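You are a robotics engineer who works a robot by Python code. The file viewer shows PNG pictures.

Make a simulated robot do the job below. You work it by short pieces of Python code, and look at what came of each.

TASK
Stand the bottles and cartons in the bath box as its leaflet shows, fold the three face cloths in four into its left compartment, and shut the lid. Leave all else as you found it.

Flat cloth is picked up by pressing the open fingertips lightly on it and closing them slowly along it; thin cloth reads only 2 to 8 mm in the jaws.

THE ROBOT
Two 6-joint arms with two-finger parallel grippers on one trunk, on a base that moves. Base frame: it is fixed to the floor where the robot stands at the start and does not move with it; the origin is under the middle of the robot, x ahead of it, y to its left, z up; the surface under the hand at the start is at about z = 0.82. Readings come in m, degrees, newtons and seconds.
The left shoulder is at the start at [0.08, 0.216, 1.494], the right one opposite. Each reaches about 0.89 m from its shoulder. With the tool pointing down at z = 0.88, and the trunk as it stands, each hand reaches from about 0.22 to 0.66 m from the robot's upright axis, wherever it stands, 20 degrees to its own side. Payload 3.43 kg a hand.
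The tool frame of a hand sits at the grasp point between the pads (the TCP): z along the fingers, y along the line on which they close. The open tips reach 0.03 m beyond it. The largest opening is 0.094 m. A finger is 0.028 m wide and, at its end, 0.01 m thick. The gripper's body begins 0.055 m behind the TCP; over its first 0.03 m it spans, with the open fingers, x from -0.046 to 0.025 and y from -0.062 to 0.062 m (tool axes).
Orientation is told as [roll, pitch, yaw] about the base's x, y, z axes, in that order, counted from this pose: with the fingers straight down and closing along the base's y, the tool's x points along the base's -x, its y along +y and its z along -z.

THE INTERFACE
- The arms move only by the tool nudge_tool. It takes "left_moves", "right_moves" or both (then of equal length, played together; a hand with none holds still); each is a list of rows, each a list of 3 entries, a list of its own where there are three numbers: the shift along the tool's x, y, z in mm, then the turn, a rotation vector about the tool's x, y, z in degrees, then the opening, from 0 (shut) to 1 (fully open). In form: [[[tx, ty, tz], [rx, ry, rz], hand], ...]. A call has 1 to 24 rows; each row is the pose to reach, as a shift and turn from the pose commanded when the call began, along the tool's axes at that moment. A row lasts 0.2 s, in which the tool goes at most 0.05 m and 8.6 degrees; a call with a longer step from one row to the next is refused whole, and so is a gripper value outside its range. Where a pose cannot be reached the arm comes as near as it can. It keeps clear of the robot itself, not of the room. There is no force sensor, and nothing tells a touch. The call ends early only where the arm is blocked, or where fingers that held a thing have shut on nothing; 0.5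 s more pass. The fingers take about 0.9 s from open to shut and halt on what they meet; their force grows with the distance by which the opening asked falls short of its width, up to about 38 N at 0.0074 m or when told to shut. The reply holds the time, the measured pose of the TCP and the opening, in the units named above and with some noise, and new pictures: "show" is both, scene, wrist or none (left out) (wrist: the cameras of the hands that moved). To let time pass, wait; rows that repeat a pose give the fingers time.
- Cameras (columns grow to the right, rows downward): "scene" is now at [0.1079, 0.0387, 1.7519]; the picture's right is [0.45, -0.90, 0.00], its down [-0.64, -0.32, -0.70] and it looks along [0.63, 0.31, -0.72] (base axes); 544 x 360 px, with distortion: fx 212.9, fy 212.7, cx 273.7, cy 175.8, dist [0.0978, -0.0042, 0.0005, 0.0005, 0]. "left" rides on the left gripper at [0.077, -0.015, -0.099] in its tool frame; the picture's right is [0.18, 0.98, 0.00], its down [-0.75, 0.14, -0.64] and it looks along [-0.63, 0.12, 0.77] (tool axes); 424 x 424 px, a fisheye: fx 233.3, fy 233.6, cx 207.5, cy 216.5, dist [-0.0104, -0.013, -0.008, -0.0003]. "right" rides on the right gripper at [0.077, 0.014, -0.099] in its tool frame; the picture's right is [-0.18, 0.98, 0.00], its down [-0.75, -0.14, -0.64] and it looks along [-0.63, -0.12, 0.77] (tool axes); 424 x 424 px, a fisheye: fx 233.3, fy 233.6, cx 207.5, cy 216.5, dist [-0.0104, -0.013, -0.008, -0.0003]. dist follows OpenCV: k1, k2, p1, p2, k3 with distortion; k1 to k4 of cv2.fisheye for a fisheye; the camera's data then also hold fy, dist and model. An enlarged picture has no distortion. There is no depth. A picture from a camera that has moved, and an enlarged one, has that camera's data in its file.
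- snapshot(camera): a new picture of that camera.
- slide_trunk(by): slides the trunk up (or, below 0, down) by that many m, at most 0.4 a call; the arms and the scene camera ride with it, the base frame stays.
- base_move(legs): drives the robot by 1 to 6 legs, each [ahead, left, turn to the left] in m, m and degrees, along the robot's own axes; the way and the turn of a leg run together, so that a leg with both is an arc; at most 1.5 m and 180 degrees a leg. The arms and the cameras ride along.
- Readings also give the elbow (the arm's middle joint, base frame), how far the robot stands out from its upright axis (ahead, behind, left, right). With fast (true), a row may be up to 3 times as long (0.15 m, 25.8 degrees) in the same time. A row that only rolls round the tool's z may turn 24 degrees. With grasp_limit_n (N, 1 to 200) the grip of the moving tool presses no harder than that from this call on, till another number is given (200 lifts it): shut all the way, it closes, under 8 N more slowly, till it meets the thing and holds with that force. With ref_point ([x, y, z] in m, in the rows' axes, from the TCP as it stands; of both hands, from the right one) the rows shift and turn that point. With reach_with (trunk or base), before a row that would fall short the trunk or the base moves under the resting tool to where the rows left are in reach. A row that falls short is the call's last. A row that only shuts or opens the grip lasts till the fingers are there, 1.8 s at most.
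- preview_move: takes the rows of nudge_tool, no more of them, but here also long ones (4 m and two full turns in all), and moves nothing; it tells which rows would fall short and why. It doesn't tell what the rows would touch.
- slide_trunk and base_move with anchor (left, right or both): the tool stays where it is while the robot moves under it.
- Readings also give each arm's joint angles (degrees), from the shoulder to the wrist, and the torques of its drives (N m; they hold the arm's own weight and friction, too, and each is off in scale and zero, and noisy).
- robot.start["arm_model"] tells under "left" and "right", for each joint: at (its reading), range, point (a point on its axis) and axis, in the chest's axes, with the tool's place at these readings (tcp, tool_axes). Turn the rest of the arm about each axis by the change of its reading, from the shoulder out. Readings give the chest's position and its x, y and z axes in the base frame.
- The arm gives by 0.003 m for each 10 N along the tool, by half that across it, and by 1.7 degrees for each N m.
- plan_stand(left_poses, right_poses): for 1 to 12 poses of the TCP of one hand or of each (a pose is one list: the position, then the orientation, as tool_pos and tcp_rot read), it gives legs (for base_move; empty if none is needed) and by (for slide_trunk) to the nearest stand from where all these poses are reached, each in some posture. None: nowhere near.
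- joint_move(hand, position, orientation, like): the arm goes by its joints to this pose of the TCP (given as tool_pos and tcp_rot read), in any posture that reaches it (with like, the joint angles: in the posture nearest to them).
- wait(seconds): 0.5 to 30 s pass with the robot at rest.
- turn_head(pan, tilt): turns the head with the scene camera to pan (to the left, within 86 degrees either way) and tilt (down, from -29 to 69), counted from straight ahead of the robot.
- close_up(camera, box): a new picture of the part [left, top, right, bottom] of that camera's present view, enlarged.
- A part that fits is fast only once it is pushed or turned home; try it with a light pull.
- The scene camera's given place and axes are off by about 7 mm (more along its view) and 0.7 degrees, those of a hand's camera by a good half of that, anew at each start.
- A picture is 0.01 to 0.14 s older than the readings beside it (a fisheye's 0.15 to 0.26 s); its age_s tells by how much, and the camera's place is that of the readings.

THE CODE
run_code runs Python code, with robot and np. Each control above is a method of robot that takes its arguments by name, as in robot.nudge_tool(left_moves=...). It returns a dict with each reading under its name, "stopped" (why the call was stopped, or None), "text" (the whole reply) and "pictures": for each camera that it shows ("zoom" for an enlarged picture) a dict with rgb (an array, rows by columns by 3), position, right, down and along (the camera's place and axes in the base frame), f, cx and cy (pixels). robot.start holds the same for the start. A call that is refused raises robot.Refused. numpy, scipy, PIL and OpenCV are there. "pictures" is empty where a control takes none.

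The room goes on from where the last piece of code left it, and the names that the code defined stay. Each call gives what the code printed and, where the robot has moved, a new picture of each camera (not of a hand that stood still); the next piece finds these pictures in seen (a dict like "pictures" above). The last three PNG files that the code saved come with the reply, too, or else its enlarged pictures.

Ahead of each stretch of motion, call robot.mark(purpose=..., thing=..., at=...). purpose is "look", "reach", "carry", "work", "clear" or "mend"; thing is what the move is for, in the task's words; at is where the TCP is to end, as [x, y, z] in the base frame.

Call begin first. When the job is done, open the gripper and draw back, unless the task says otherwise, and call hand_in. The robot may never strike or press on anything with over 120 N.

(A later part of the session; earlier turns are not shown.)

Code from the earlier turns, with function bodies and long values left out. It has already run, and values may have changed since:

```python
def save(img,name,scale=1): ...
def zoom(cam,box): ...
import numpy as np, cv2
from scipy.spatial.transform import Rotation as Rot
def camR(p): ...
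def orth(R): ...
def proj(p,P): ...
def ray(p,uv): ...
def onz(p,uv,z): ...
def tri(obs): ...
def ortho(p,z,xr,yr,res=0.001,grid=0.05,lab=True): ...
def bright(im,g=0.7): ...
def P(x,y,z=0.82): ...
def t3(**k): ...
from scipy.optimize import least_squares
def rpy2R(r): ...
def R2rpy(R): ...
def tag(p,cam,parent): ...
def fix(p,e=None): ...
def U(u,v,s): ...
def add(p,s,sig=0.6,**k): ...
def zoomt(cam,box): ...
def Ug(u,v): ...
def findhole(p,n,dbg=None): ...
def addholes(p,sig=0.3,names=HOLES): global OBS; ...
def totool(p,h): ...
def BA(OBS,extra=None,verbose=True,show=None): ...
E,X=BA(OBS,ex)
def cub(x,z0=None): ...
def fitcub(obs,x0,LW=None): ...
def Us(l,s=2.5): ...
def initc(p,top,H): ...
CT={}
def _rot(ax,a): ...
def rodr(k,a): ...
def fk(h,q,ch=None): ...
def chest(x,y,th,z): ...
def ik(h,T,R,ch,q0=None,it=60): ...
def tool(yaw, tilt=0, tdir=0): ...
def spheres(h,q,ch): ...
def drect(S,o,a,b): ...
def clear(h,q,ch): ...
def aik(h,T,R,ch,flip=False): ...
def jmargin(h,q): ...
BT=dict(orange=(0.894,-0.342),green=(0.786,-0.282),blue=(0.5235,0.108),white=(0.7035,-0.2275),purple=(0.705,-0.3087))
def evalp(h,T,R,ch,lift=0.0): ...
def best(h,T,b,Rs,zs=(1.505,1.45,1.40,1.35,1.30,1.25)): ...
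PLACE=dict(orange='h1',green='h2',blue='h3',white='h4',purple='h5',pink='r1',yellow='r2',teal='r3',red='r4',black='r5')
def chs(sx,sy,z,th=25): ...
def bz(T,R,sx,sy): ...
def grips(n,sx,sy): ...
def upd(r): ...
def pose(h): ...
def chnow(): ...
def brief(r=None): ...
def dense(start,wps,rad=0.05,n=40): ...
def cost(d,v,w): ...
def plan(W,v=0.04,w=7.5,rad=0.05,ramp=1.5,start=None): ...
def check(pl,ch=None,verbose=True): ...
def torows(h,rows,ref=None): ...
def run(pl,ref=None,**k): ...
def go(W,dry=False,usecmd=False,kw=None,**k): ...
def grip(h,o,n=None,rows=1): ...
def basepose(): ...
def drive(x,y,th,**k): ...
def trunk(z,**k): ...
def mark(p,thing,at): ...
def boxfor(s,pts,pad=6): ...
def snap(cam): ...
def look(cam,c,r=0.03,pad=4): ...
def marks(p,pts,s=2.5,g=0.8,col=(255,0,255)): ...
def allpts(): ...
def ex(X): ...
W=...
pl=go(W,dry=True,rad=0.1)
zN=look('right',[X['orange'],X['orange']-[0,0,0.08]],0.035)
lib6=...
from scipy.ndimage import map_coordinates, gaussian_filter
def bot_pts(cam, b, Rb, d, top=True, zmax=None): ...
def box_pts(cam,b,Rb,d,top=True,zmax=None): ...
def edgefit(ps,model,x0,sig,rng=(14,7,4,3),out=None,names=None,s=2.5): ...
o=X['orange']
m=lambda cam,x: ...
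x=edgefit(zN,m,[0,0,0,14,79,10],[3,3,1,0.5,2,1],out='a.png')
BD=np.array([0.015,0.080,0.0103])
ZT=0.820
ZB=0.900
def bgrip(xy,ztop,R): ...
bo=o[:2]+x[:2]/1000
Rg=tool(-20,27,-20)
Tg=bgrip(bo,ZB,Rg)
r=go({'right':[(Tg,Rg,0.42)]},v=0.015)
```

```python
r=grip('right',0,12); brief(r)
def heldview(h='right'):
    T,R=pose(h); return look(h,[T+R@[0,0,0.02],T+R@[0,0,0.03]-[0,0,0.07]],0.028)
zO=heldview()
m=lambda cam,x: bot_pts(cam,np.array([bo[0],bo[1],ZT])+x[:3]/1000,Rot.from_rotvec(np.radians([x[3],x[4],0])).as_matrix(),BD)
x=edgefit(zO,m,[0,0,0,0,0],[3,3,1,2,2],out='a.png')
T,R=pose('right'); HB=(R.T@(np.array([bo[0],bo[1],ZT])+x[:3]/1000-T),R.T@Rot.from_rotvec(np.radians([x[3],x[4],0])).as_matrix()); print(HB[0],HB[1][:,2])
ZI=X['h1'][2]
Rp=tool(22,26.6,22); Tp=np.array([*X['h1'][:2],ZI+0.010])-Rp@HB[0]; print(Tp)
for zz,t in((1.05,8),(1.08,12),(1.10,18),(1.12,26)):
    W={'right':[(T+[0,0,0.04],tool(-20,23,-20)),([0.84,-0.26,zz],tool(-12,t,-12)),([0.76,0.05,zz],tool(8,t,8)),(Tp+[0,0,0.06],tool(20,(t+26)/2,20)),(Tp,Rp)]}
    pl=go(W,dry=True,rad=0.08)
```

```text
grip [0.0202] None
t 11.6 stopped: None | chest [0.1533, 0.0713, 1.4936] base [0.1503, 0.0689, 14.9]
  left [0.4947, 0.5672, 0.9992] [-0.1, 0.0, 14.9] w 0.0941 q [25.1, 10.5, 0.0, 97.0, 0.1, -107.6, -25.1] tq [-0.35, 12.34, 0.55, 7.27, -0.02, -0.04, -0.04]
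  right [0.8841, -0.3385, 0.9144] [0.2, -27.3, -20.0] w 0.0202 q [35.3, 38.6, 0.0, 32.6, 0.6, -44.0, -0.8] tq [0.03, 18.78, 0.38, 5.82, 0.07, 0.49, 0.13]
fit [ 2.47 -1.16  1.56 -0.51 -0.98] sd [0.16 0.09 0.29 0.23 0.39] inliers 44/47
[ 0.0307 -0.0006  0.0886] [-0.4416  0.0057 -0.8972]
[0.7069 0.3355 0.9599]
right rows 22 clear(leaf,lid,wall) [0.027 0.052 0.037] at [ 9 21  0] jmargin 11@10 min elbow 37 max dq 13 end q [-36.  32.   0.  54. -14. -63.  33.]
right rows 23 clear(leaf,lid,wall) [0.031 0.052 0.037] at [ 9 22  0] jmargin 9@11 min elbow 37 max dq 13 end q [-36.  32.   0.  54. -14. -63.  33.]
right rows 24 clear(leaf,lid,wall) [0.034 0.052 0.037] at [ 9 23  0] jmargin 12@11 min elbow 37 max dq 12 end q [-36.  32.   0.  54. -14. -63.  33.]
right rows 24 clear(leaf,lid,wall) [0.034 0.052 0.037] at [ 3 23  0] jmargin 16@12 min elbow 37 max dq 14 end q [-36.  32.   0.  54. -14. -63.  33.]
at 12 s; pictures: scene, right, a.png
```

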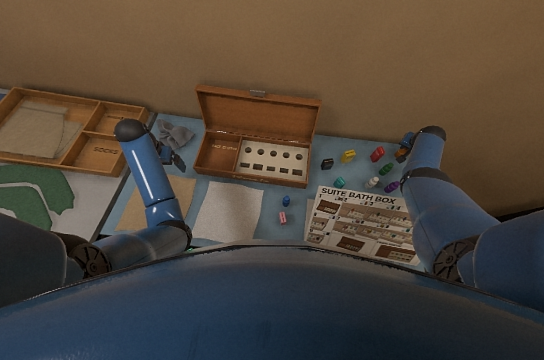

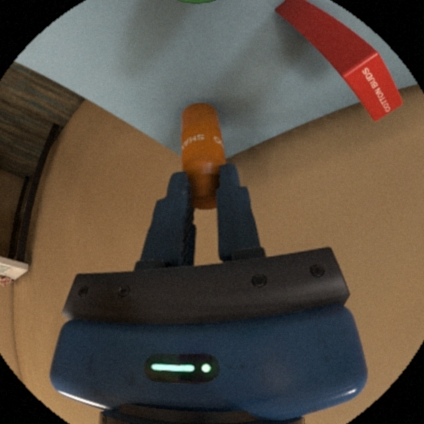

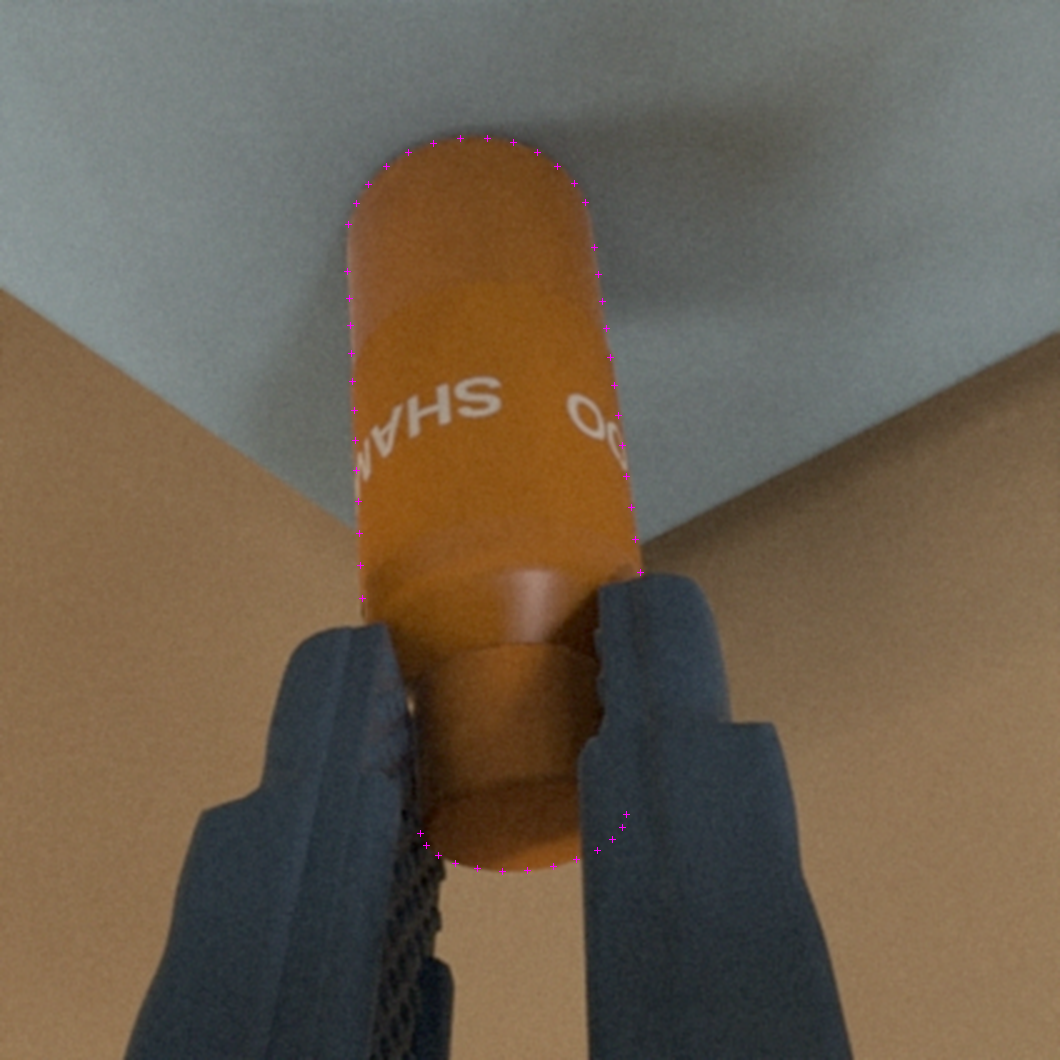

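```python
m=lambda cam,x: bot_pts(cam,np.array([bo[0],bo[1],ZT])+x[:3]/1000,Rot.from_rotvec(np.radians([x[3],x[4],0])).as_matrix(),BD+[x[5]/1000,x[6]/1000,0])
x=edgefit(zO,m,[0,0,0,0,0,0,0],[3,3,0.1,.5,.5,.5,1])
T,R=pose('right'); HB=(R.T@(np.array([bo[0],bo[1],ZT])+x[:3]/1000-T),R.T@Rot.from_rotvec(np.radians([x[3],x[4],0])).as_matrix()); print(HB[0],HB[1][:,2])
Rp=tool(22,27,22); Tp=np.array([*X['h1'][:2],ZI+0.007])-Rp@HB[0]
W={'right':[(T+[0,0,0.04],tool(-20,24,-20)),([0.84,-0.26,1.11],tool(-12,23,-12)),([0.76,0.05,1.11],tool(8,24,8)),(Tp+[0,0,0.07],Rp),(Tp,Rp)]}
mark('carry','orange bottle',Tp)
r=go(W,rad=0.08,v=[0.03,0.045,0.045,0.045,0.025],kw=dict(grasp_limit_n=12)); brief(r)
def views(n,hh=0.04,cams=('right','scene','left')):
    return [look(c,[X[n],X[n]+[0,0,hh]],0.03) for c in cams]
V=views('h1')
T,R=pose('right'); b=T+R@HB[0]; print('bottom pred',b)
for p,f in zip(V,'abc'): save(marks(p,np.vstack([bot_pts(fix(p)['position'],b,R@HB[1],BD)[0],[X['h1']+0.016*np.array([np.cos(a),np.sin(a),0]) for a in np.linspace(0,6.28,24)]]),2),f+'.png')
```

```text
fit [ 3.62 -1.73  0.01 -0.09 -0.33  0.18  0.59] sd [0.14 0.09 0.1  0.26 0.45 0.06 0.24] inliers 45/47
[ 0.0302 -0.0007  0.0906] [-0.4534  0.0027 -0.8913]
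right rows 23 clear(leaf,lid,wall) [0.034 0.054 0.037] at [ 3 22  0] jmargin 15@10 min elbow 37 max dq 13 end q [-37.  31.   0.  54. -15. -62.  34.]
t 16.6 stopped: None | chest [0.1537, 0.0713, 1.4935] base [0.1503, 0.0689, 14.9]
  left [0.495, 0.5672, 0.9992] [-0.1, 0.0, 14.9] w 0.0941 q [25.1, 10.5, 0.0, 97.1, 0.1, -107.6, -25.1] tq [-0.42, 12.52, 0.47, 6.88, 0.02, -0.01, 0.02]
  right [0.7058, 0.3355, 0.9596] [0.4, -26.9, 21.8] w 0.0202 q [-36.4, 31.3, 0.0, 54.4, -14.1, -62.5, 33.4] tq [-0.13, 19.86, -0.13, 7.96, -0.17, 0.61, 0.07]
bottom pred [0.7189 0.3406 0.8651]
at 17 s; pictures: scene, right, a.png, b.png, c.png
```

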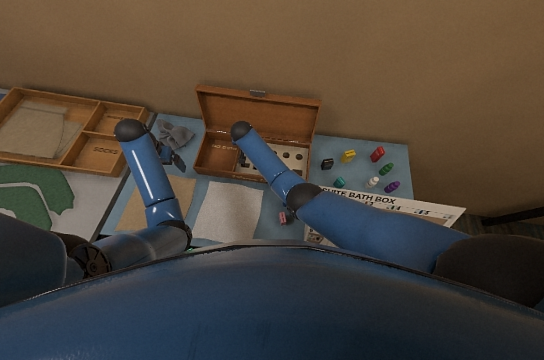

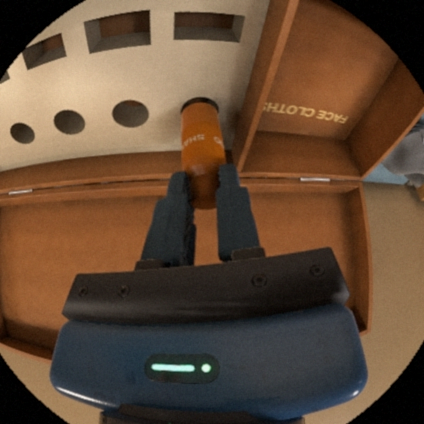

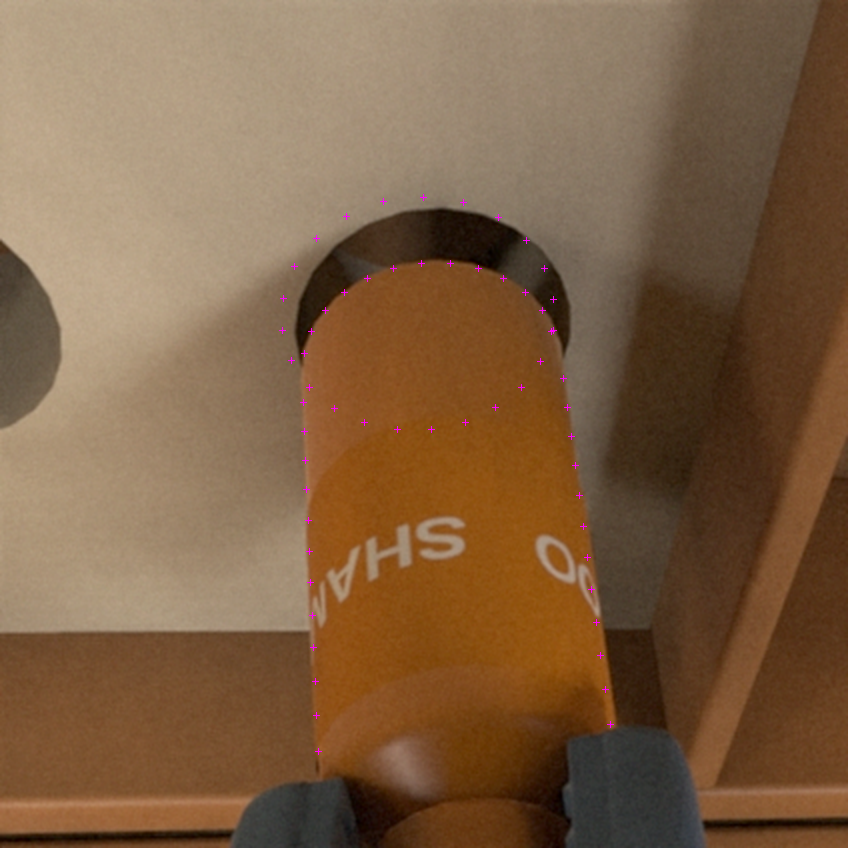

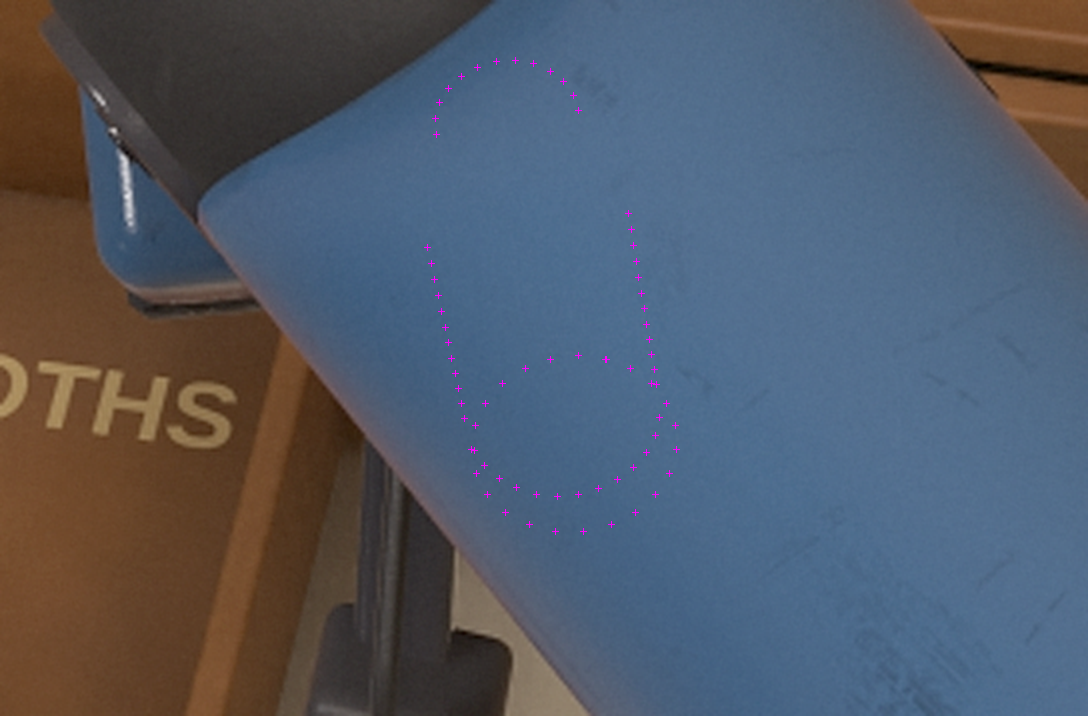

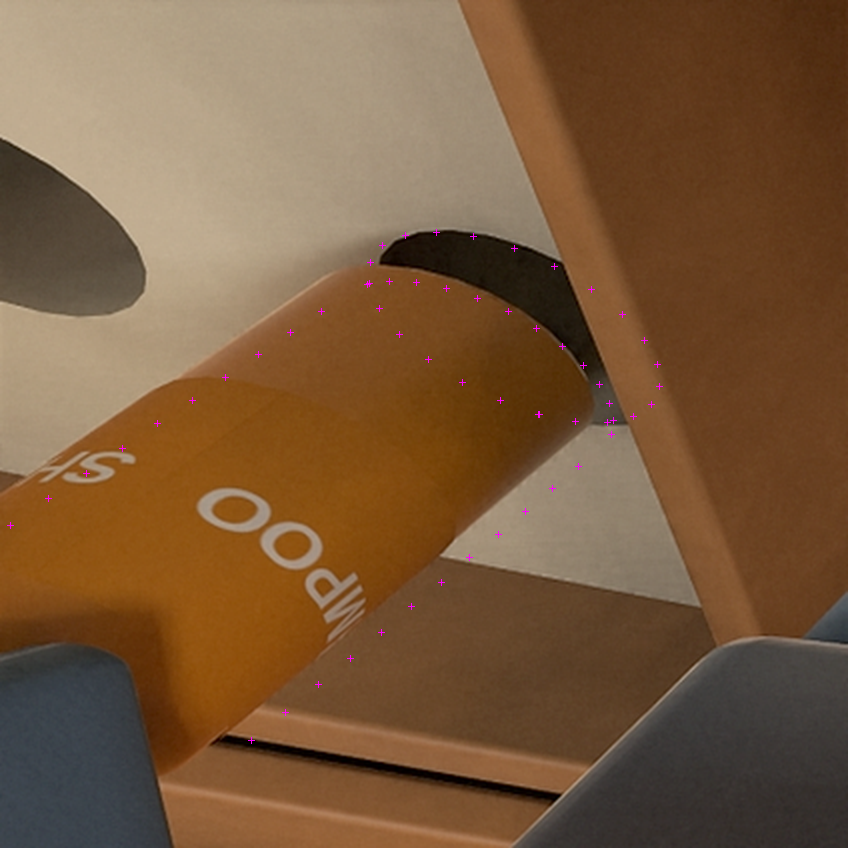

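```python
BA_=np.radians(6.7); BX=np.array([np.cos(BA_),np.sin(BA_),0]); BY=np.array([-np.sin(BA_),np.cos(BA_),0]); RBX=np.array([BX,BY,[0,0,1]]).T
SLOT=dict(r1=(0.0225,0.0455),r2=(0.0285,0.0445),r3=(0.0225,0.0385),r4=(0.0225,0.0385),r5=(0.0285,0.0445))
def hole_pts(n,c,g=0,cam=None,arc=None):
    if n[0]=='h':
        a=np.linspace(0,2*np.pi,28,endpoint=False)
        if arc is not None: a=np.arctan2(*(cam-c)[[1,0]])+np.radians(np.linspace(*arc,24))
        return c+(0.0162+g)*np.stack([np.cos(a),np.sin(a),0*a],1),np.stack([-np.sin(a),np.cos(a),0*a],1)
    w,l=SLOT[n]; w=w/2+g; l=l/2+g; f=np.linspace(-.85,.85,8); Pn=[];Tn=[]
    for s in(1,-1):
        for t in f: Pn+= [c+s*w*BX+t*l*BY,c+t*w*BX+s*l*BY]; Tn+=[BY,BX]
    return np.array(Pn),np.array(Tn)
def hidden(cam,Pn,b,Rb,rad,H):
    # points whose line of sight passes the held thing (rad: radius, or (L/2,W/2))
    t=np.linspace(0,1,260)[None,:,None]; Q=(Pn[:,None]+t*0.13*((cam-Pn)/np.linalg.norm(cam-Pn,axis=1)[:,None])[:,None]-b)@Rb
    ins=(np.hypot(Q[...,0],Q[...,1])<rad) if np.isscalar(rad) else (np.abs(Q[...,0])<rad[0])&(np.abs(Q[...,1])<rad[1])
    return (ins&(Q[...,2]>-0.001)&(Q[...,2]<H)).any(1)
def anchor(p,n,b,Rb,rad,H,out=None,others=()):
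    cam=fix(p)['position']; ns=[n]+list(others)
    def allp(d,g):
        L=[hole_pts(k,X[k]+d,g) for k in ns]; return np.vstack([l[0] for l in L]),np.vstack([l[1] for l in L])
    keep=~hidden(cam,allp(np.zeros(3),0)[0],b,Rb,rad,H)
    def m(cam,x):
        Pn,Tn=allp(np.array([x[0],x[1],0])/1000,x[2]/1000); return Pn[keep],Tn[keep]
    x=edgefit(p,m,[0,0,0],[2,2,0.15],rng=(12,6,3),out=out,s=2)
    q=dict(p); q['position']=np.asarray(p['position'])-np.array([x[0],x[1],0])/1000; return q
Rb=R@HB[1]
VA=[anchor(p,'h1',b,Rb,0.017,0.08,out=f+'.png') for p,f in((V[0],'a'),(V[2],'b'))]
m=lambda cam,x: bot_pts(cam,b+x[:3]/1000,Rot.from_rotvec(np.radians([x[3],x[4],0])).as_matrix(),BD+[x[5]/1000,0,0],top=False)
x=edgefit(VA[::-1],m,[-2,-1,1,0,0,0],[3,3,3,2,2,.5],out='c.png',s=2)
print('bottom - hole (mm)',(b+x[:3]/1000-X['h1'])*1000)
```

```text
fit [1.32 2.04 0.04] sd [0.11 0.07 0.08] inliers 14/14
fit [-0.91  1.02 -0.34] sd [0.18 0.1  0.1 ] inliers 9/13
fit [-2.01 -2.28  0.58 -0.49 -0.06  0.01] sd [0.13 0.06 0.1  0.13 0.23 0.04] inliers 54/70
bottom - hole (mm) [-1.6847 -1.218   8.7612]
at 17 s; pictures: a.png, b.png, c.png
```

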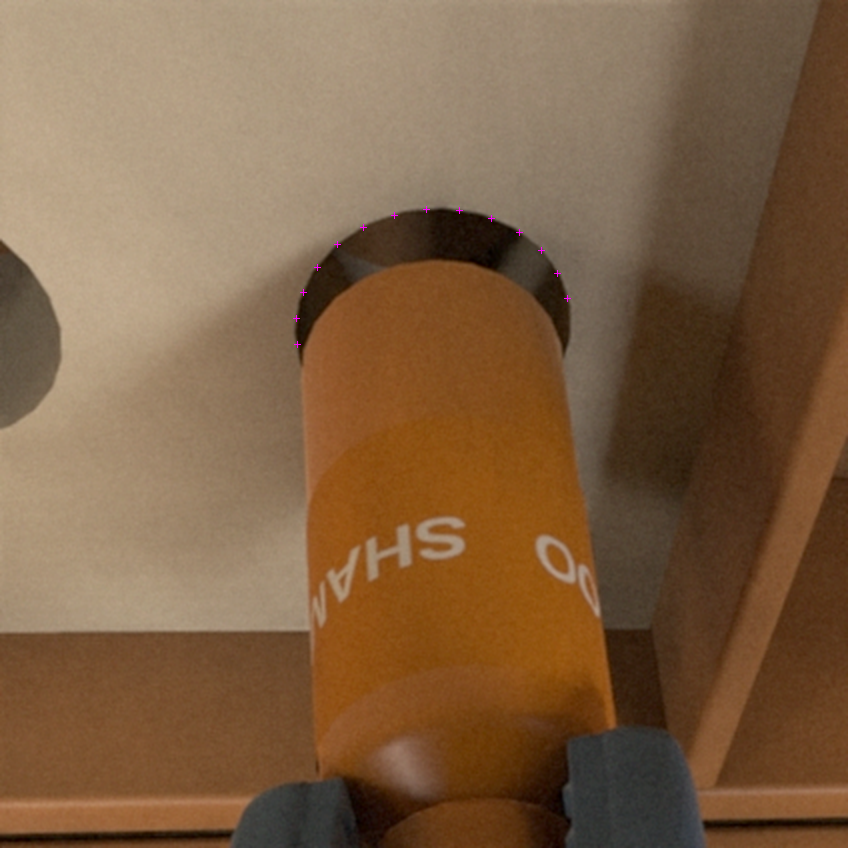

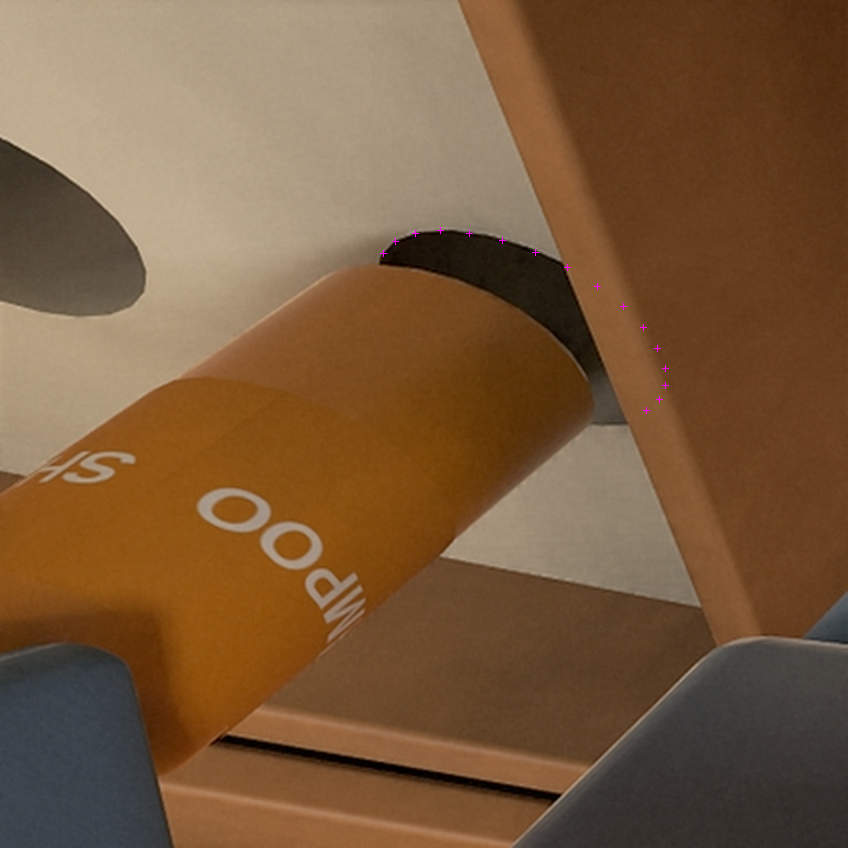

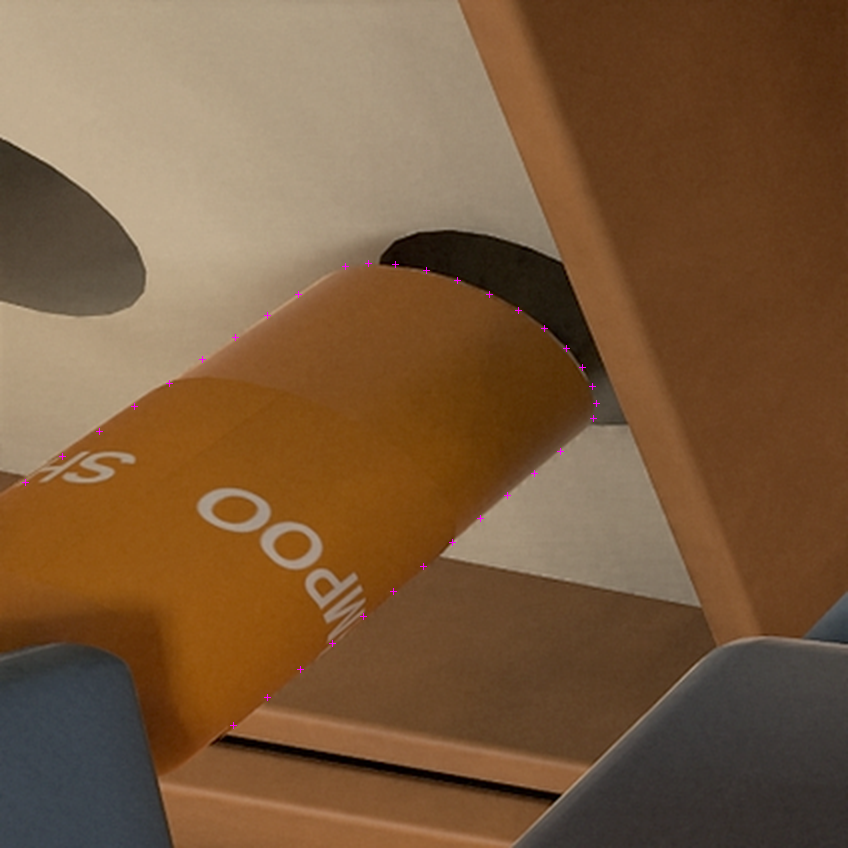

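```python
b1=b+x[:3]/1000
V2=[look(c,[X['h1'],X['h1']+[0,0,0.035],X['h2']],0.022) for c in('left','right')]
VA=[anchor(p,'h1',b1,Rb,0.0158,0.08,out=f+'.png',others=['h2']) for p,f in zip(V2,'ab')]
m=lambda cam,x: bot_pts(cam,b1+x[:3]/1000,Rot.from_rotvec(np.radians([x[3],x[4],0])).as_matrix(),BD+[x[5]/1000,0,0],top=False,zmax=0.04)
x=edgefit(VA,m,[0,0,0,0,0,0],[3,3,3,2,2,.5],out='c.png',s=2)
print('bottom - hole (mm)',(b1+x[:3]/1000-X['h1'])*1000)
```

```text
fit [-0.65  1.55  0.23] sd [0.07 0.07 0.05] inliers 23/23
fit [1.42 2.36 0.07] sd [0.05 0.05 0.04] inliers 41/42
fit [-0.11 -0.38  0.11 -0.08 -1.47 -0.1 ] sd [0.11 0.06 0.08 0.17 0.26 0.04] inliers 59/73
bottom - hole (mm) [-1.797  -1.5941  8.8681]
at 17 s; pictures: a.png, b.png, c.png
```

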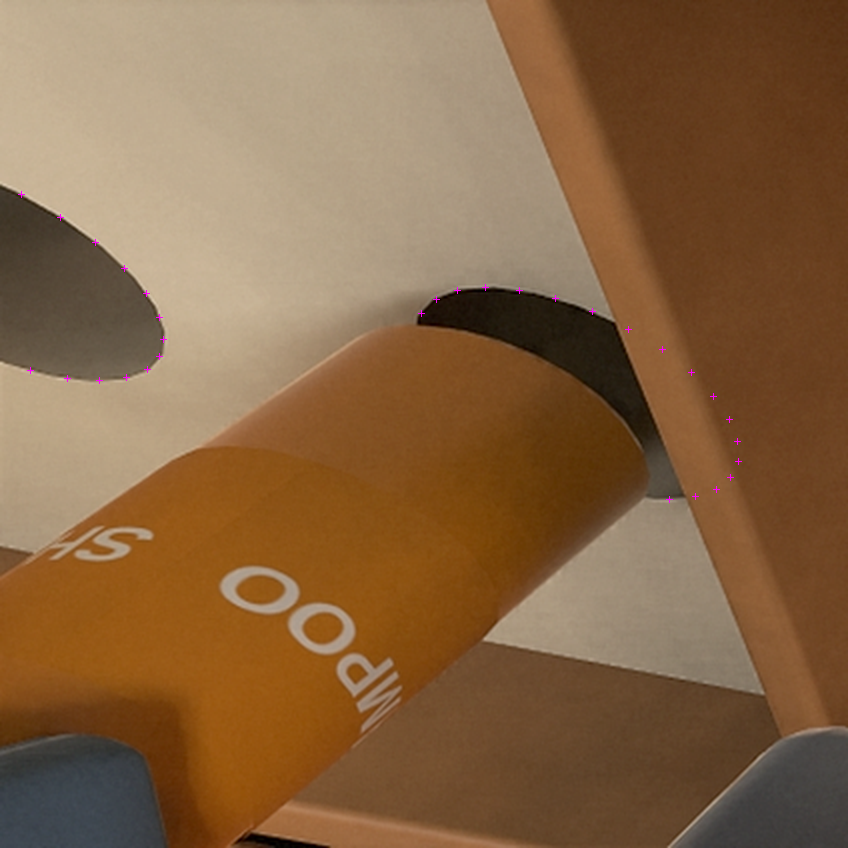

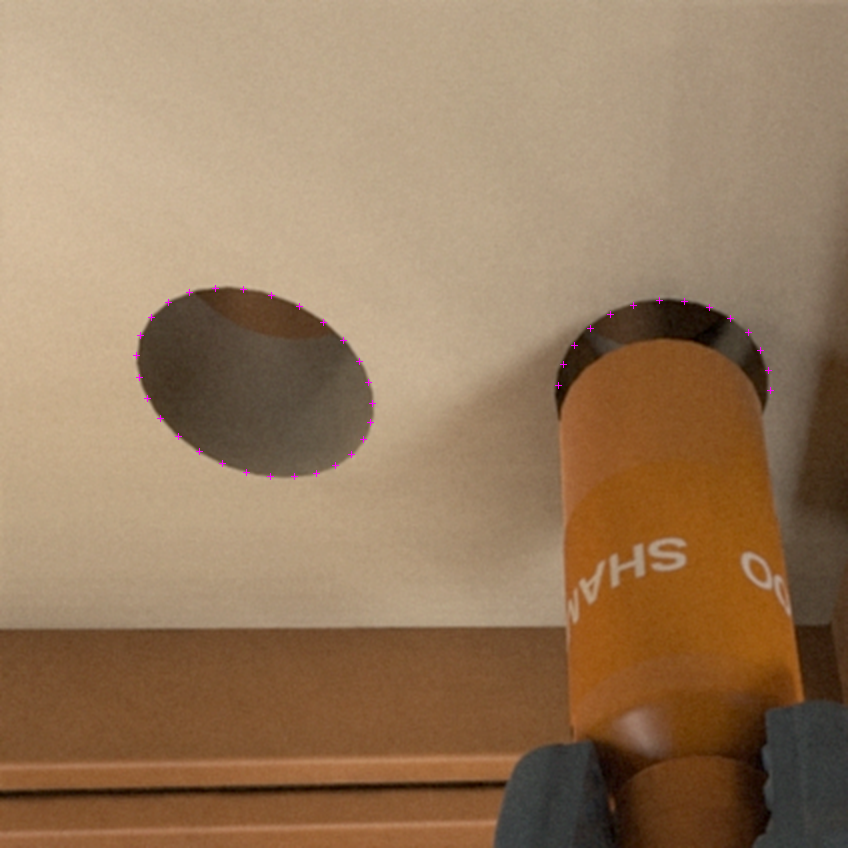

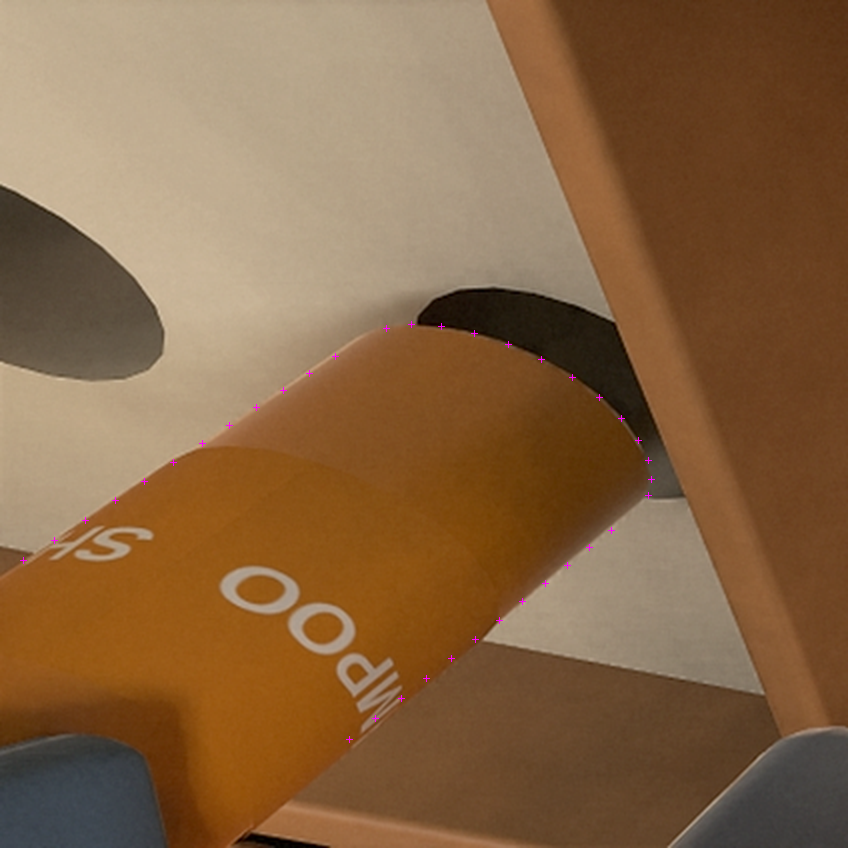

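```python
# depth of the holes from the floor's arc in the second hole
q=fix(VA[1]); 
for uv in ((230,324),(280,339),(315,335)):
    o_=q['position']; d=ray(q,U(*uv,2)); zs=np.arange(0.81,0.85,0.0002); pp=o_+d*((zs-o_[2])/d[2])[:,None]; e=np.abs(np.linalg.norm(pp[:,:2]-X['h2'][:2],axis=1)-0.0162); print(zs[e.argmin()].round(4),e.min().round(4))
T,R=pose('right'); d=np.array([0.0018,0.0015,0]); T_in=T+d
mark('carry','orange bottle',T+d-[0,0,0.038])
r=go({'right':[(T+d-[0,0,0.004],R),(T+d-[0,0,0.016],R)]},v=0.005,rad=0.002); brief(r)
print('err',(pose('right')[0]-(T+d-[0,0,0.016]))*1000)
p=look('right',[X['h1'],X['h1']+[0,0,0.05]],0.025); save(p['rgb'],'a.png',2); p=look('left',[X['h1'],X['h1']+[0,0,0.03]],0.025); save(p['rgb'],'b.png',2)
```

```text
0.8262 0.0
0.8258 0.0
0.825 0.0
right rows 5 clear(leaf,lid,wall) [0.084 0.046 0.144] at [0 4 4] jmargin 47@4 min elbow 49 max dq 2 end q [-36.  33.   0.  49. -15. -58.  34.]
t 17.9 stopped: None | chest [0.1536, 0.0712, 1.4935] base [0.1503, 0.0689, 14.9]
  left [0.495, 0.5672, 0.9992] [-0.1, 0.0, 14.8] w 0.0941 q [25.1, 10.5, 0.0, 97.1, 0.1, -107.6, -25.1] tq [-0.49, 12.16, 0.79, 6.96, -0.01, -0.05, 0.01]
  right [0.7074, 0.3365, 0.9435] [0.4, -26.8, 21.8] w 0.0202 q [-36.4, 32.7, 0.0, 49.1, -14.6, -58.7, 34.4] tq [-0.1, 20.7, 0.64, 8.62, -0.2, 0.7, 0.07]
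err [-0.2 -0.5 -0.1]
at 18 s; pictures: scene, right, a.png, b.png
```

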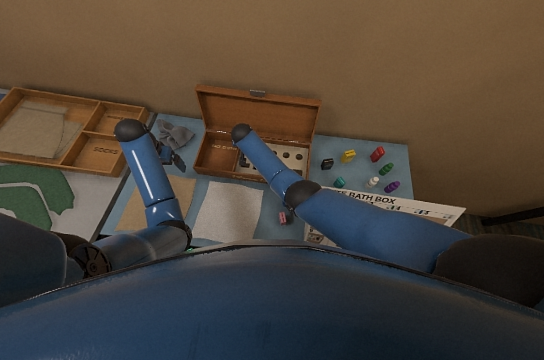

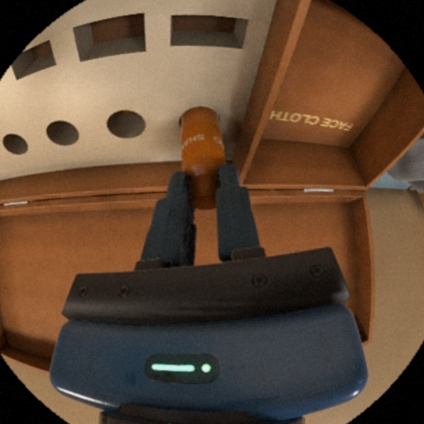

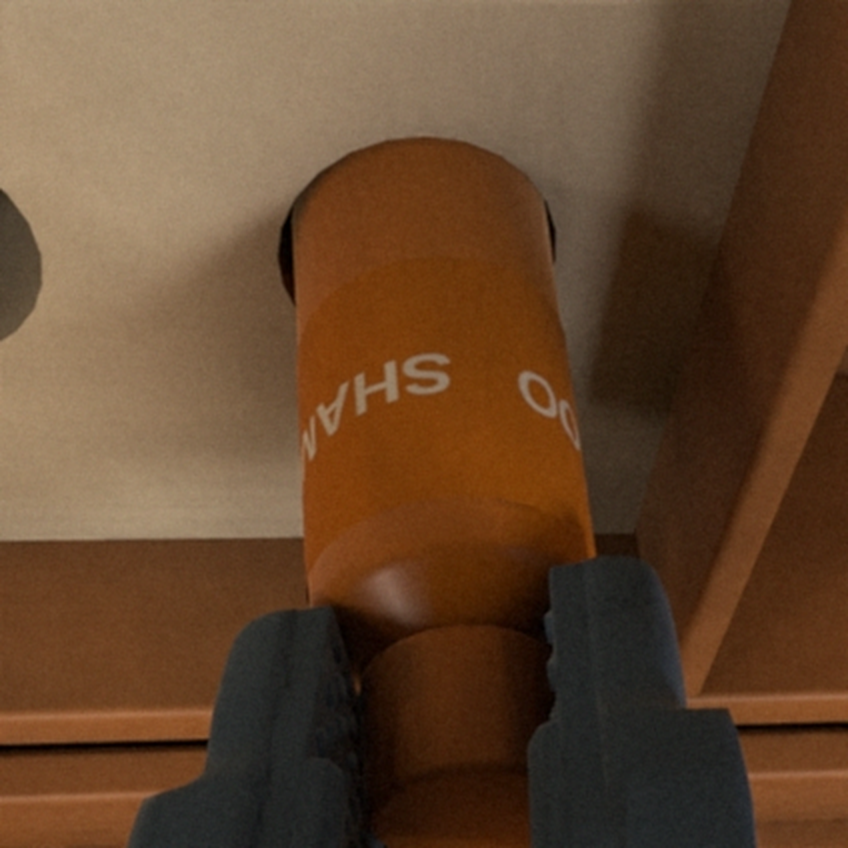

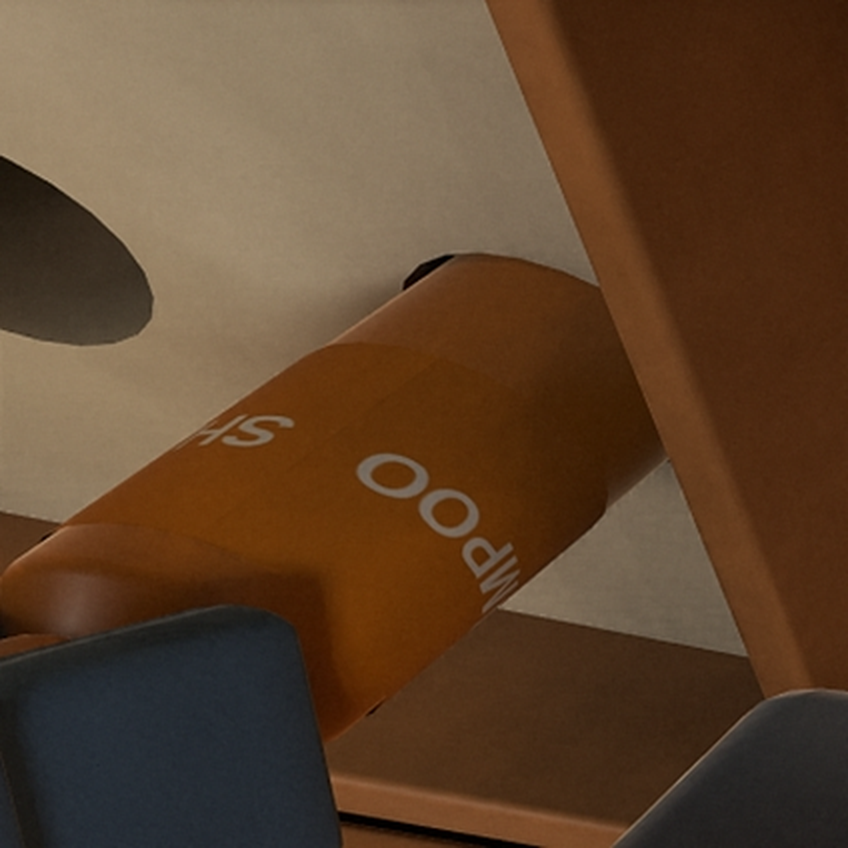

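```python
T1,R1=pose('right'); Tb=T1-[0,0,0.0232]
r=go({'right':[(Tb,R1)]},v=0.009); brief(r)
mark('clear','orange bottle',Tb)
r=grip('right',0.40)
def options(n,tilts,yaws,yaws2,ch=None,z=None):
    ch=ch or chnow()
    if z: ch=(np.array([*ch[0][:2],z]),ch[1])
    f=lambda q: '--' if q is None else 'el %.0f jm %.0f cl %s'%(q[3],jmargin('right',q),np.round(clear('right',q,ch)[:2],3))
    for t in tilts:
        s='tilt %d pick '%t
        for y in yaws: R=tool(y,t,y); s+='| %d: '%y+f(aik('right',bgrip(X[n],ZB,R),R,ch))
        s+='\n      place '
        for y in yaws2: R=tool(y,t,y); s+='| %d: '%y+f(aik('right',bgrip(X[PLACE[n]],ZB+0.006,R),R,ch))
        print(s)
options('green',(4,7,10,13),(-18,10,30),(6.7,20,35))
```

```text
right rows 5 clear(leaf,lid,wall) [0.086 0.038 0.144] at [0 4 4] jmargin 39@4 min elbow 41 max dq 2 end q [-36.  35.   0.  41. -16. -53.  36.]
t 19.2 stopped: None | chest [0.1535, 0.071, 1.4935] base [0.1503, 0.0689, 14.9]
  left [0.4949, 0.5671, 0.9993] [-0.1, 0.0, 14.8] w 0.0941 q [25.1, 10.5, 0.0, 97.1, 0.1, -107.6, -25.1] tq [-0.57, 12.28, 0.11, 6.96, 0.01, -0.01, 0.05]
  right [0.7078, 0.3365, 0.9206] [0.4, -26.8, 21.8] w 0.0202 q [-36.3, 34.8, 0.0, 41.0, -15.7, -52.9, 36.2] tq [-0.76, 20.43, 0.54, 6.68, -0.21, 0.63, 0.09]
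grip [0.0372] None
tilt 4 pick | -18: el 57 jm 35 cl [0.008 0.28 ]| 10: el 57 jm 34 cl [0.009 0.28 ]| 30: el 55 jm 34 cl [0.012 0.282]
      place | 6: --| 20: --| 35: el 16 jm 14 cl [0.125 0.025]
tilt 7 pick | -18: el 61 jm 36 cl [0.002 0.28 ]| 10: el 60 jm 36 cl [0.003 0.28 ]| 30: el 58 jm 35 cl [0.006 0.286]
      place | 6: el 27 jm 25 cl [0.104 0.048]| 20: el 30 jm 28 cl [0.095 0.037]| 35: el 32 jm 30 cl [0.089 0.025]
tilt 10 pick | -18: el 64 jm 38 cl [-0.002  0.28 ]| 10: el 63 jm 37 cl [-0.    0.28]| 30: el 60 jm 36 cl [0.003 0.288]
      place | 6: el 34 jm 32 cl [0.088 0.048]| 20: el 37 jm 35 cl [0.079 0.037]| 35: el 39 jm 37 cl [0.072 0.025]
tilt 13 pick | -18: el 67 jm 41 cl [-0.003  0.28 ]| 10: el 65 jm 39 cl [-0.001  0.28 ]| 30: el 62 jm 37 cl [0.001 0.289]
      place | 6: el 39 jm 37 cl [0.079 0.048]| 20: el 43 jm 41 cl [0.069 0.037]| 35: el 45 jm 43 cl [0.061 0.025]
at 20 s; pictures: scene, right
```

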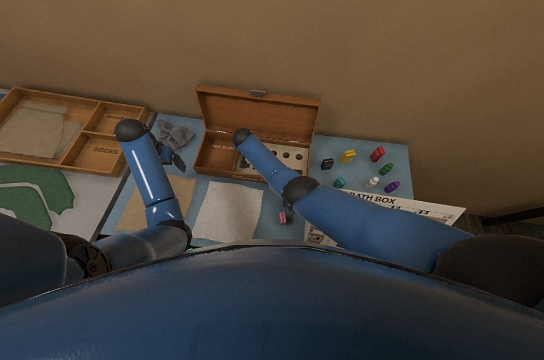

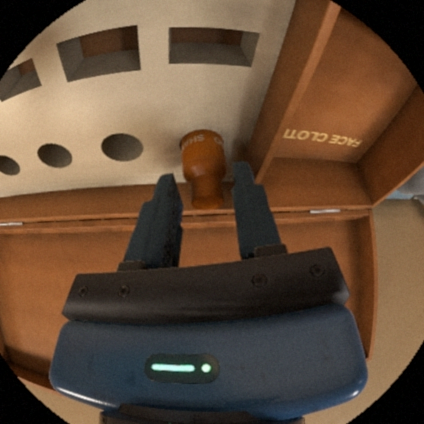

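```python
def grips(n,sx,sy):
    G=[]; h=X[PLACE[n]]
    if n in BT:
        xy=X[n]; az=np.degrees(np.arctan2(xy[1]-sy,xy[0]-sx)); az2=np.degrees(np.arctan2(h[1]-sy,h[0]-sx))
        for t in(-15,-10,-5,0,5,10,15,20):
            R=tool(az*.5+3,t,az*.5+3); G.append((t,bgrip(xy,ZB,R),R,[(bgrip(h,ZB+0.006,tool(a,t,a)),tool(a,t,a)) for a in(10,)]))
    else:
        c=CT[n]; a=(c[2]+90)%180-90; zt=0.818+c[5]
        for t in(-25,-18,-12,-6,0,6,12,18,25):
            R=tool(a,t,a); G.append((t,bgrip(c,zt-0.004,R),R,[(bgrip(h,zt+0.002,tool(b,t,b)),tool(b,t,b)) for b in(96.7,-83.3)]))
    return G
ZS=(1.505,1.48,1.455,1.43,1.405,1.38,1.355,1.33,1.30)
def bzs(T,R,sx,sy):
    for z in ZS:
        ch=chs(sx,sy,z,15); q=aik('right',T,R,ch)
        if q is not None and q[3]>=22 and jmargin('right',q)>3: return min(clear('right',q,ch)[0],clear('right',q,ch)[1]+0.01),z
    return -1,0
names=['green','white','purple','yellow','teal','red','black']
for sx in(0.26,0.24,0.22,0.20,0.18):
  for sy in(0.06,0.02,-0.02,-0.06,-0.10,-0.14):
    s='%.2f %5.2f '%(sx,sy)
    for n in names:
        o=[]
        for t,T,R,pl in grips(n,sx,sy):
            c,z=bzs(T,R,sx,sy); pp=[(*bzs(a,b,sx,sy),i) for i,(a,b) in enumerate(pl)]; c2,z2,i=max(pp,key=lambda u:min(u[0],.04)+u[1]*.05); o.append((min(c,c2,.04)-abs(t)*0.0002-abs(z-z2)*.03,min(c,c2),t,z,z2,i))
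        b=max(o); s+='|%s %3d/%3d %.2f>%.2f'%(n[0],b[1]*1000,b[2],b[3],b[4]) if b[1]>0 else '|%s       .          '%n[0]
    print(s)
```

```text
0.26  0.06 |g  48/ 10 1.46>1.50|w  44/ -5 1.50>1.50|p  38/  0 1.48>1.50|y  49/  0 1.46>1.50|t       .          |r  21/  6 1.33>1.50|b  32/-12 1.50>1.50
0.26  0.02 |g  51/  0 1.43>1.50|w  36/-10 1.50>1.50|p  37/ -5 1.48>1.50|y  47/ 12 1.50>1.50|t       .          |r  43/ 12 1.41>1.50|b  43/-18 1.50>1.50
0.26 -0.02 |g  46/  0 1.46>1.50|w  28/-10 1.50>1.50|p  36/-10 1.48>1.50|y  52/  0 1.48>1.50|t       .          |r  41/  0 1.38>1.50|b  32/-18 1.50>1.50
0.26 -0.06 |g  51/  0 1.48>1.48|w  28/-15 1.50>1.46|p  36/-10 1.50>1.50|y  42/  0 1.48>1.50|t       .          |r  41/  6 1.43>1.50|b  26/-18 1.50>1.50
0.26 -0.10 |g  53/  0 1.50>1.43|w  22/-15 1.50>1.43|p  30/-10 1.50>1.48|y  52/  6 1.50>1.50|t       .          |r  42/ 12 1.48>1.50|b  33/-25 1.50>1.50
0.26 -0.14 |g  45/  0 1.50>1.38|w  15/-15 1.50>1.38|p  28/-15 1.50>1.43|y  55/  6 1.50>1.50|t   1/-25 1.50>1.43|r  41/ 12 1.48>1.50|b  35/-25 1.50>1.50
0.24  0.06 |g  45/ 15 1.46>1.50|w  40/  0 1.50>1.50|p  39/  5 1.48>1.50|y  50/  6 1.46>1.50|t   7/-25 1.50>1.50|r       .          |b  33/ -6 1.50>1.50
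0.24  0.02 |g  42/  5 1.43>1.50|w  43/ -5 1.50>1.50|p  41/ -5 1.46>1.50|y  55/ 18 1.50>1.50|t   5/-25 1.50>1.50|r  17/  6 1.33>1.50|b  44/-12 1.50>1.50
0.24 -0.02 |g  45/  0 1.43>1.48|w  36/-10 1.50>1.48|p  40/ -5 1.48>1.50|y  48/  0 1.46>1.50|t   4/-25 1.50>1.50|r  21/  0 1.33>1.50|b  33/-12 1.50>1.50
0.24 -0.06 |g  47/  0 1.46>1.46|w  31/-10 1.50>1.46|p  43/ -5 1.50>1.50|y  47/  6 1.48>1.50|t   5/-25 1.50>1.48|r  47/ 12 1.43>1.50|b  24/-12 1.50>1.50
0.24 -0.10 |g  53/  0 1.48>1.41|w  24/-10 1.50>1.43|p  36/-10 1.50>1.46|y  45/  6 1.48>1.50|t   7/-25 1.50>1.46|r  31/ 25 1.48>1.50|b  42/-25 1.48>1.50
0.24 -0.14 |g  42/  5 1.50>1.38|w  25/-15 1.50>1.35|p  34/-10 1.50>1.43|y  48/  6 1.48>1.48|t  12/-25 1.50>1.41|r  41/ 18 1.48>1.50|b  41/-25 1.48>1.50
0.22  0.06 |g  13/ 20 1.43>1.50|w  52/  0 1.50>1.50|p  37/  5 1.46>1.50|y  31/ 25 1.48>1.50|t  22/-25 1.50>1.50|r       .          |b  30/  0 1.50>1.50
0.22  0.02 |g  38/ 20 1.48>1.50|w  44/ -5 1.50>1.50|p  39/ -5 1.43>1.50|y  49/ 18 1.48>1.50|t  18/-25 1.50>1.50|r       .          |b  36/-12 1.48>1.50
0.22 -0.02 |g  38/  5 1.43>1.48|w  41/ -5 1.50>1.48|p  33/  0 1.48>1.50|y  38/ 18 1.48>1.50|t  17/-25 1.50>1.50|r  13/ 12 1.35>1.50|b  27/-12 1.48>1.50
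0.22 -0.06 |g  41/  5 1.46>1.46|w  36/-10 1.50>1.43|p  36/  0 1.50>1.50|y  46/  6 1.46>1.50|t  17/-25 1.50>1.46|r  20/  6 1.35>1.50|b  23/-12 1.48>1.50
0.22 -0.10 |g  53/  5 1.48>1.41|w  36/-10 1.50>1.41|p  35/ -5 1.50>1.46|y  42/  6 1.46>1.50|t  20/-25 1.50>1.43|r  28/  6 1.38>1.50|b  23/ 12 1.50>1.50
0.22 -0.14 |g  43/ 10 1.50>1.38|w  18/ -5 1.50>1.41|p  36/-10 1.50>1.41|y  47/  6 1.46>1.46|t  27/-25 1.50>1.38|r  38/ 18 1.46>1.48|b  29/ 18 1.50>1.50
0.20  0.06 |g  10/ 20 1.41>1.50|w  47/  5 1.50>1.50|p  27/ 10 1.46>1.50|y  27/ 25 1.46>1.50|t  23/-18 1.50>1.50|r       .          |b  47/  6 1.50>1.50
0.20  0.02 |g  37/ 15 1.43>1.50|w  52/  0 1.50>1.50|p  31/  0 1.43>1.50|y  36/ 12 1.43>1.50|t  41/-25 1.50>1.50|r       .          |b  37/  6 1.50>1.50
0.20 -0.02 |g  36/ 10 1.43>1.48|w  35/  0 1.50>1.48|p  32/ -5 1.43>1.48|y  36/ 18 1.46>1.50|t  37/-25 1.50>1.48|r       .          |b  30/ 12 1.50>1.50
0.20 -0.06 |g  45/  5 1.43>1.43|w  44/ -5 1.50>1.43|p  31/ -5 1.46>1.46|y  33/ 18 1.46>1.50|t  39/-25 1.50>1.46|r  21/ 18 1.38>1.50|b  34/ 12 1.50>1.50
0.20 -0.10 |g  53/ 10 1.48>1.41|w  34/ -5 1.50>1.41|p  35/  0 1.50>1.48|y  37/ 18 1.46>1.50|t  15/-18 1.50>1.43|r  27/ 18 1.41>1.50|b  39/ 18 1.50>1.50
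0.20 -0.14 |g  37/ 10 1.48>1.35|w  16/  0 1.50>1.41|p  30/ -5 1.50>1.41|y  24/ 12 1.43>1.46|t  19/-18 1.50>1.50|r  21/  6 1.35>1.50|b  26/  6 1.48>1.50
0.18  0.06 |g  12/ 20 1.38>1.50|w  43/  5 1.48>1.50|p  26/ 10 1.43>1.50|y       .          |t  23/-12 1.50>1.50|r       .          |b  43/  6 1.48>1.50
0.18  0.02 |g  16/ 10 1.35>1.48|w  49/  0 1.48>1.48|p  24/  5 1.43>1.50|y  14/ 25 1.43>1.50|t  34/-18 1.50>1.50|r       .          |b  36/  6 1.48>1.50
0.18 -0.02 |g  37/ 15 1.43>1.48|w  31/ -5 1.46>1.43|p  35/ -5 1.41>1.43|y   8/ 25 1.43>1.50|t  29/-18 1.50>1.50|r       .          |b  34/  6 1.48>1.50
0.18 -0.06 |g  39/ 15 1.46>1.46|w  39/ -5 1.48>1.41|p  30/ -5 1.43>1.43|y  22/ 12 1.41>1.50|t  32/-25 1.48>1.43|r       .          |b  30/  6 1.48>1.50
0.18 -0.10 |g  22/ 15 1.46>1.41|w  29/  0 1.50>1.41|p  32/ -5 1.46>1.41|y  23/ 12 1.41>1.46|t  31/-18 1.50>1.50|r   0/ 18 1.35>1.48|b  39/ 12 1.48>1.50
0.18 -0.14 |g  34/ 10 1.46>1.30|w  13/  0 1.50>1.35|p  25/  0 1.50>1.41|y  18/  6 1.38>1.41|t  38/-18 1.50>1.48|r  11/ 18 1.38>1.43|b  27/  0 1.46>1.50
at 20 s; pictures: none, as the robot has not moved
```

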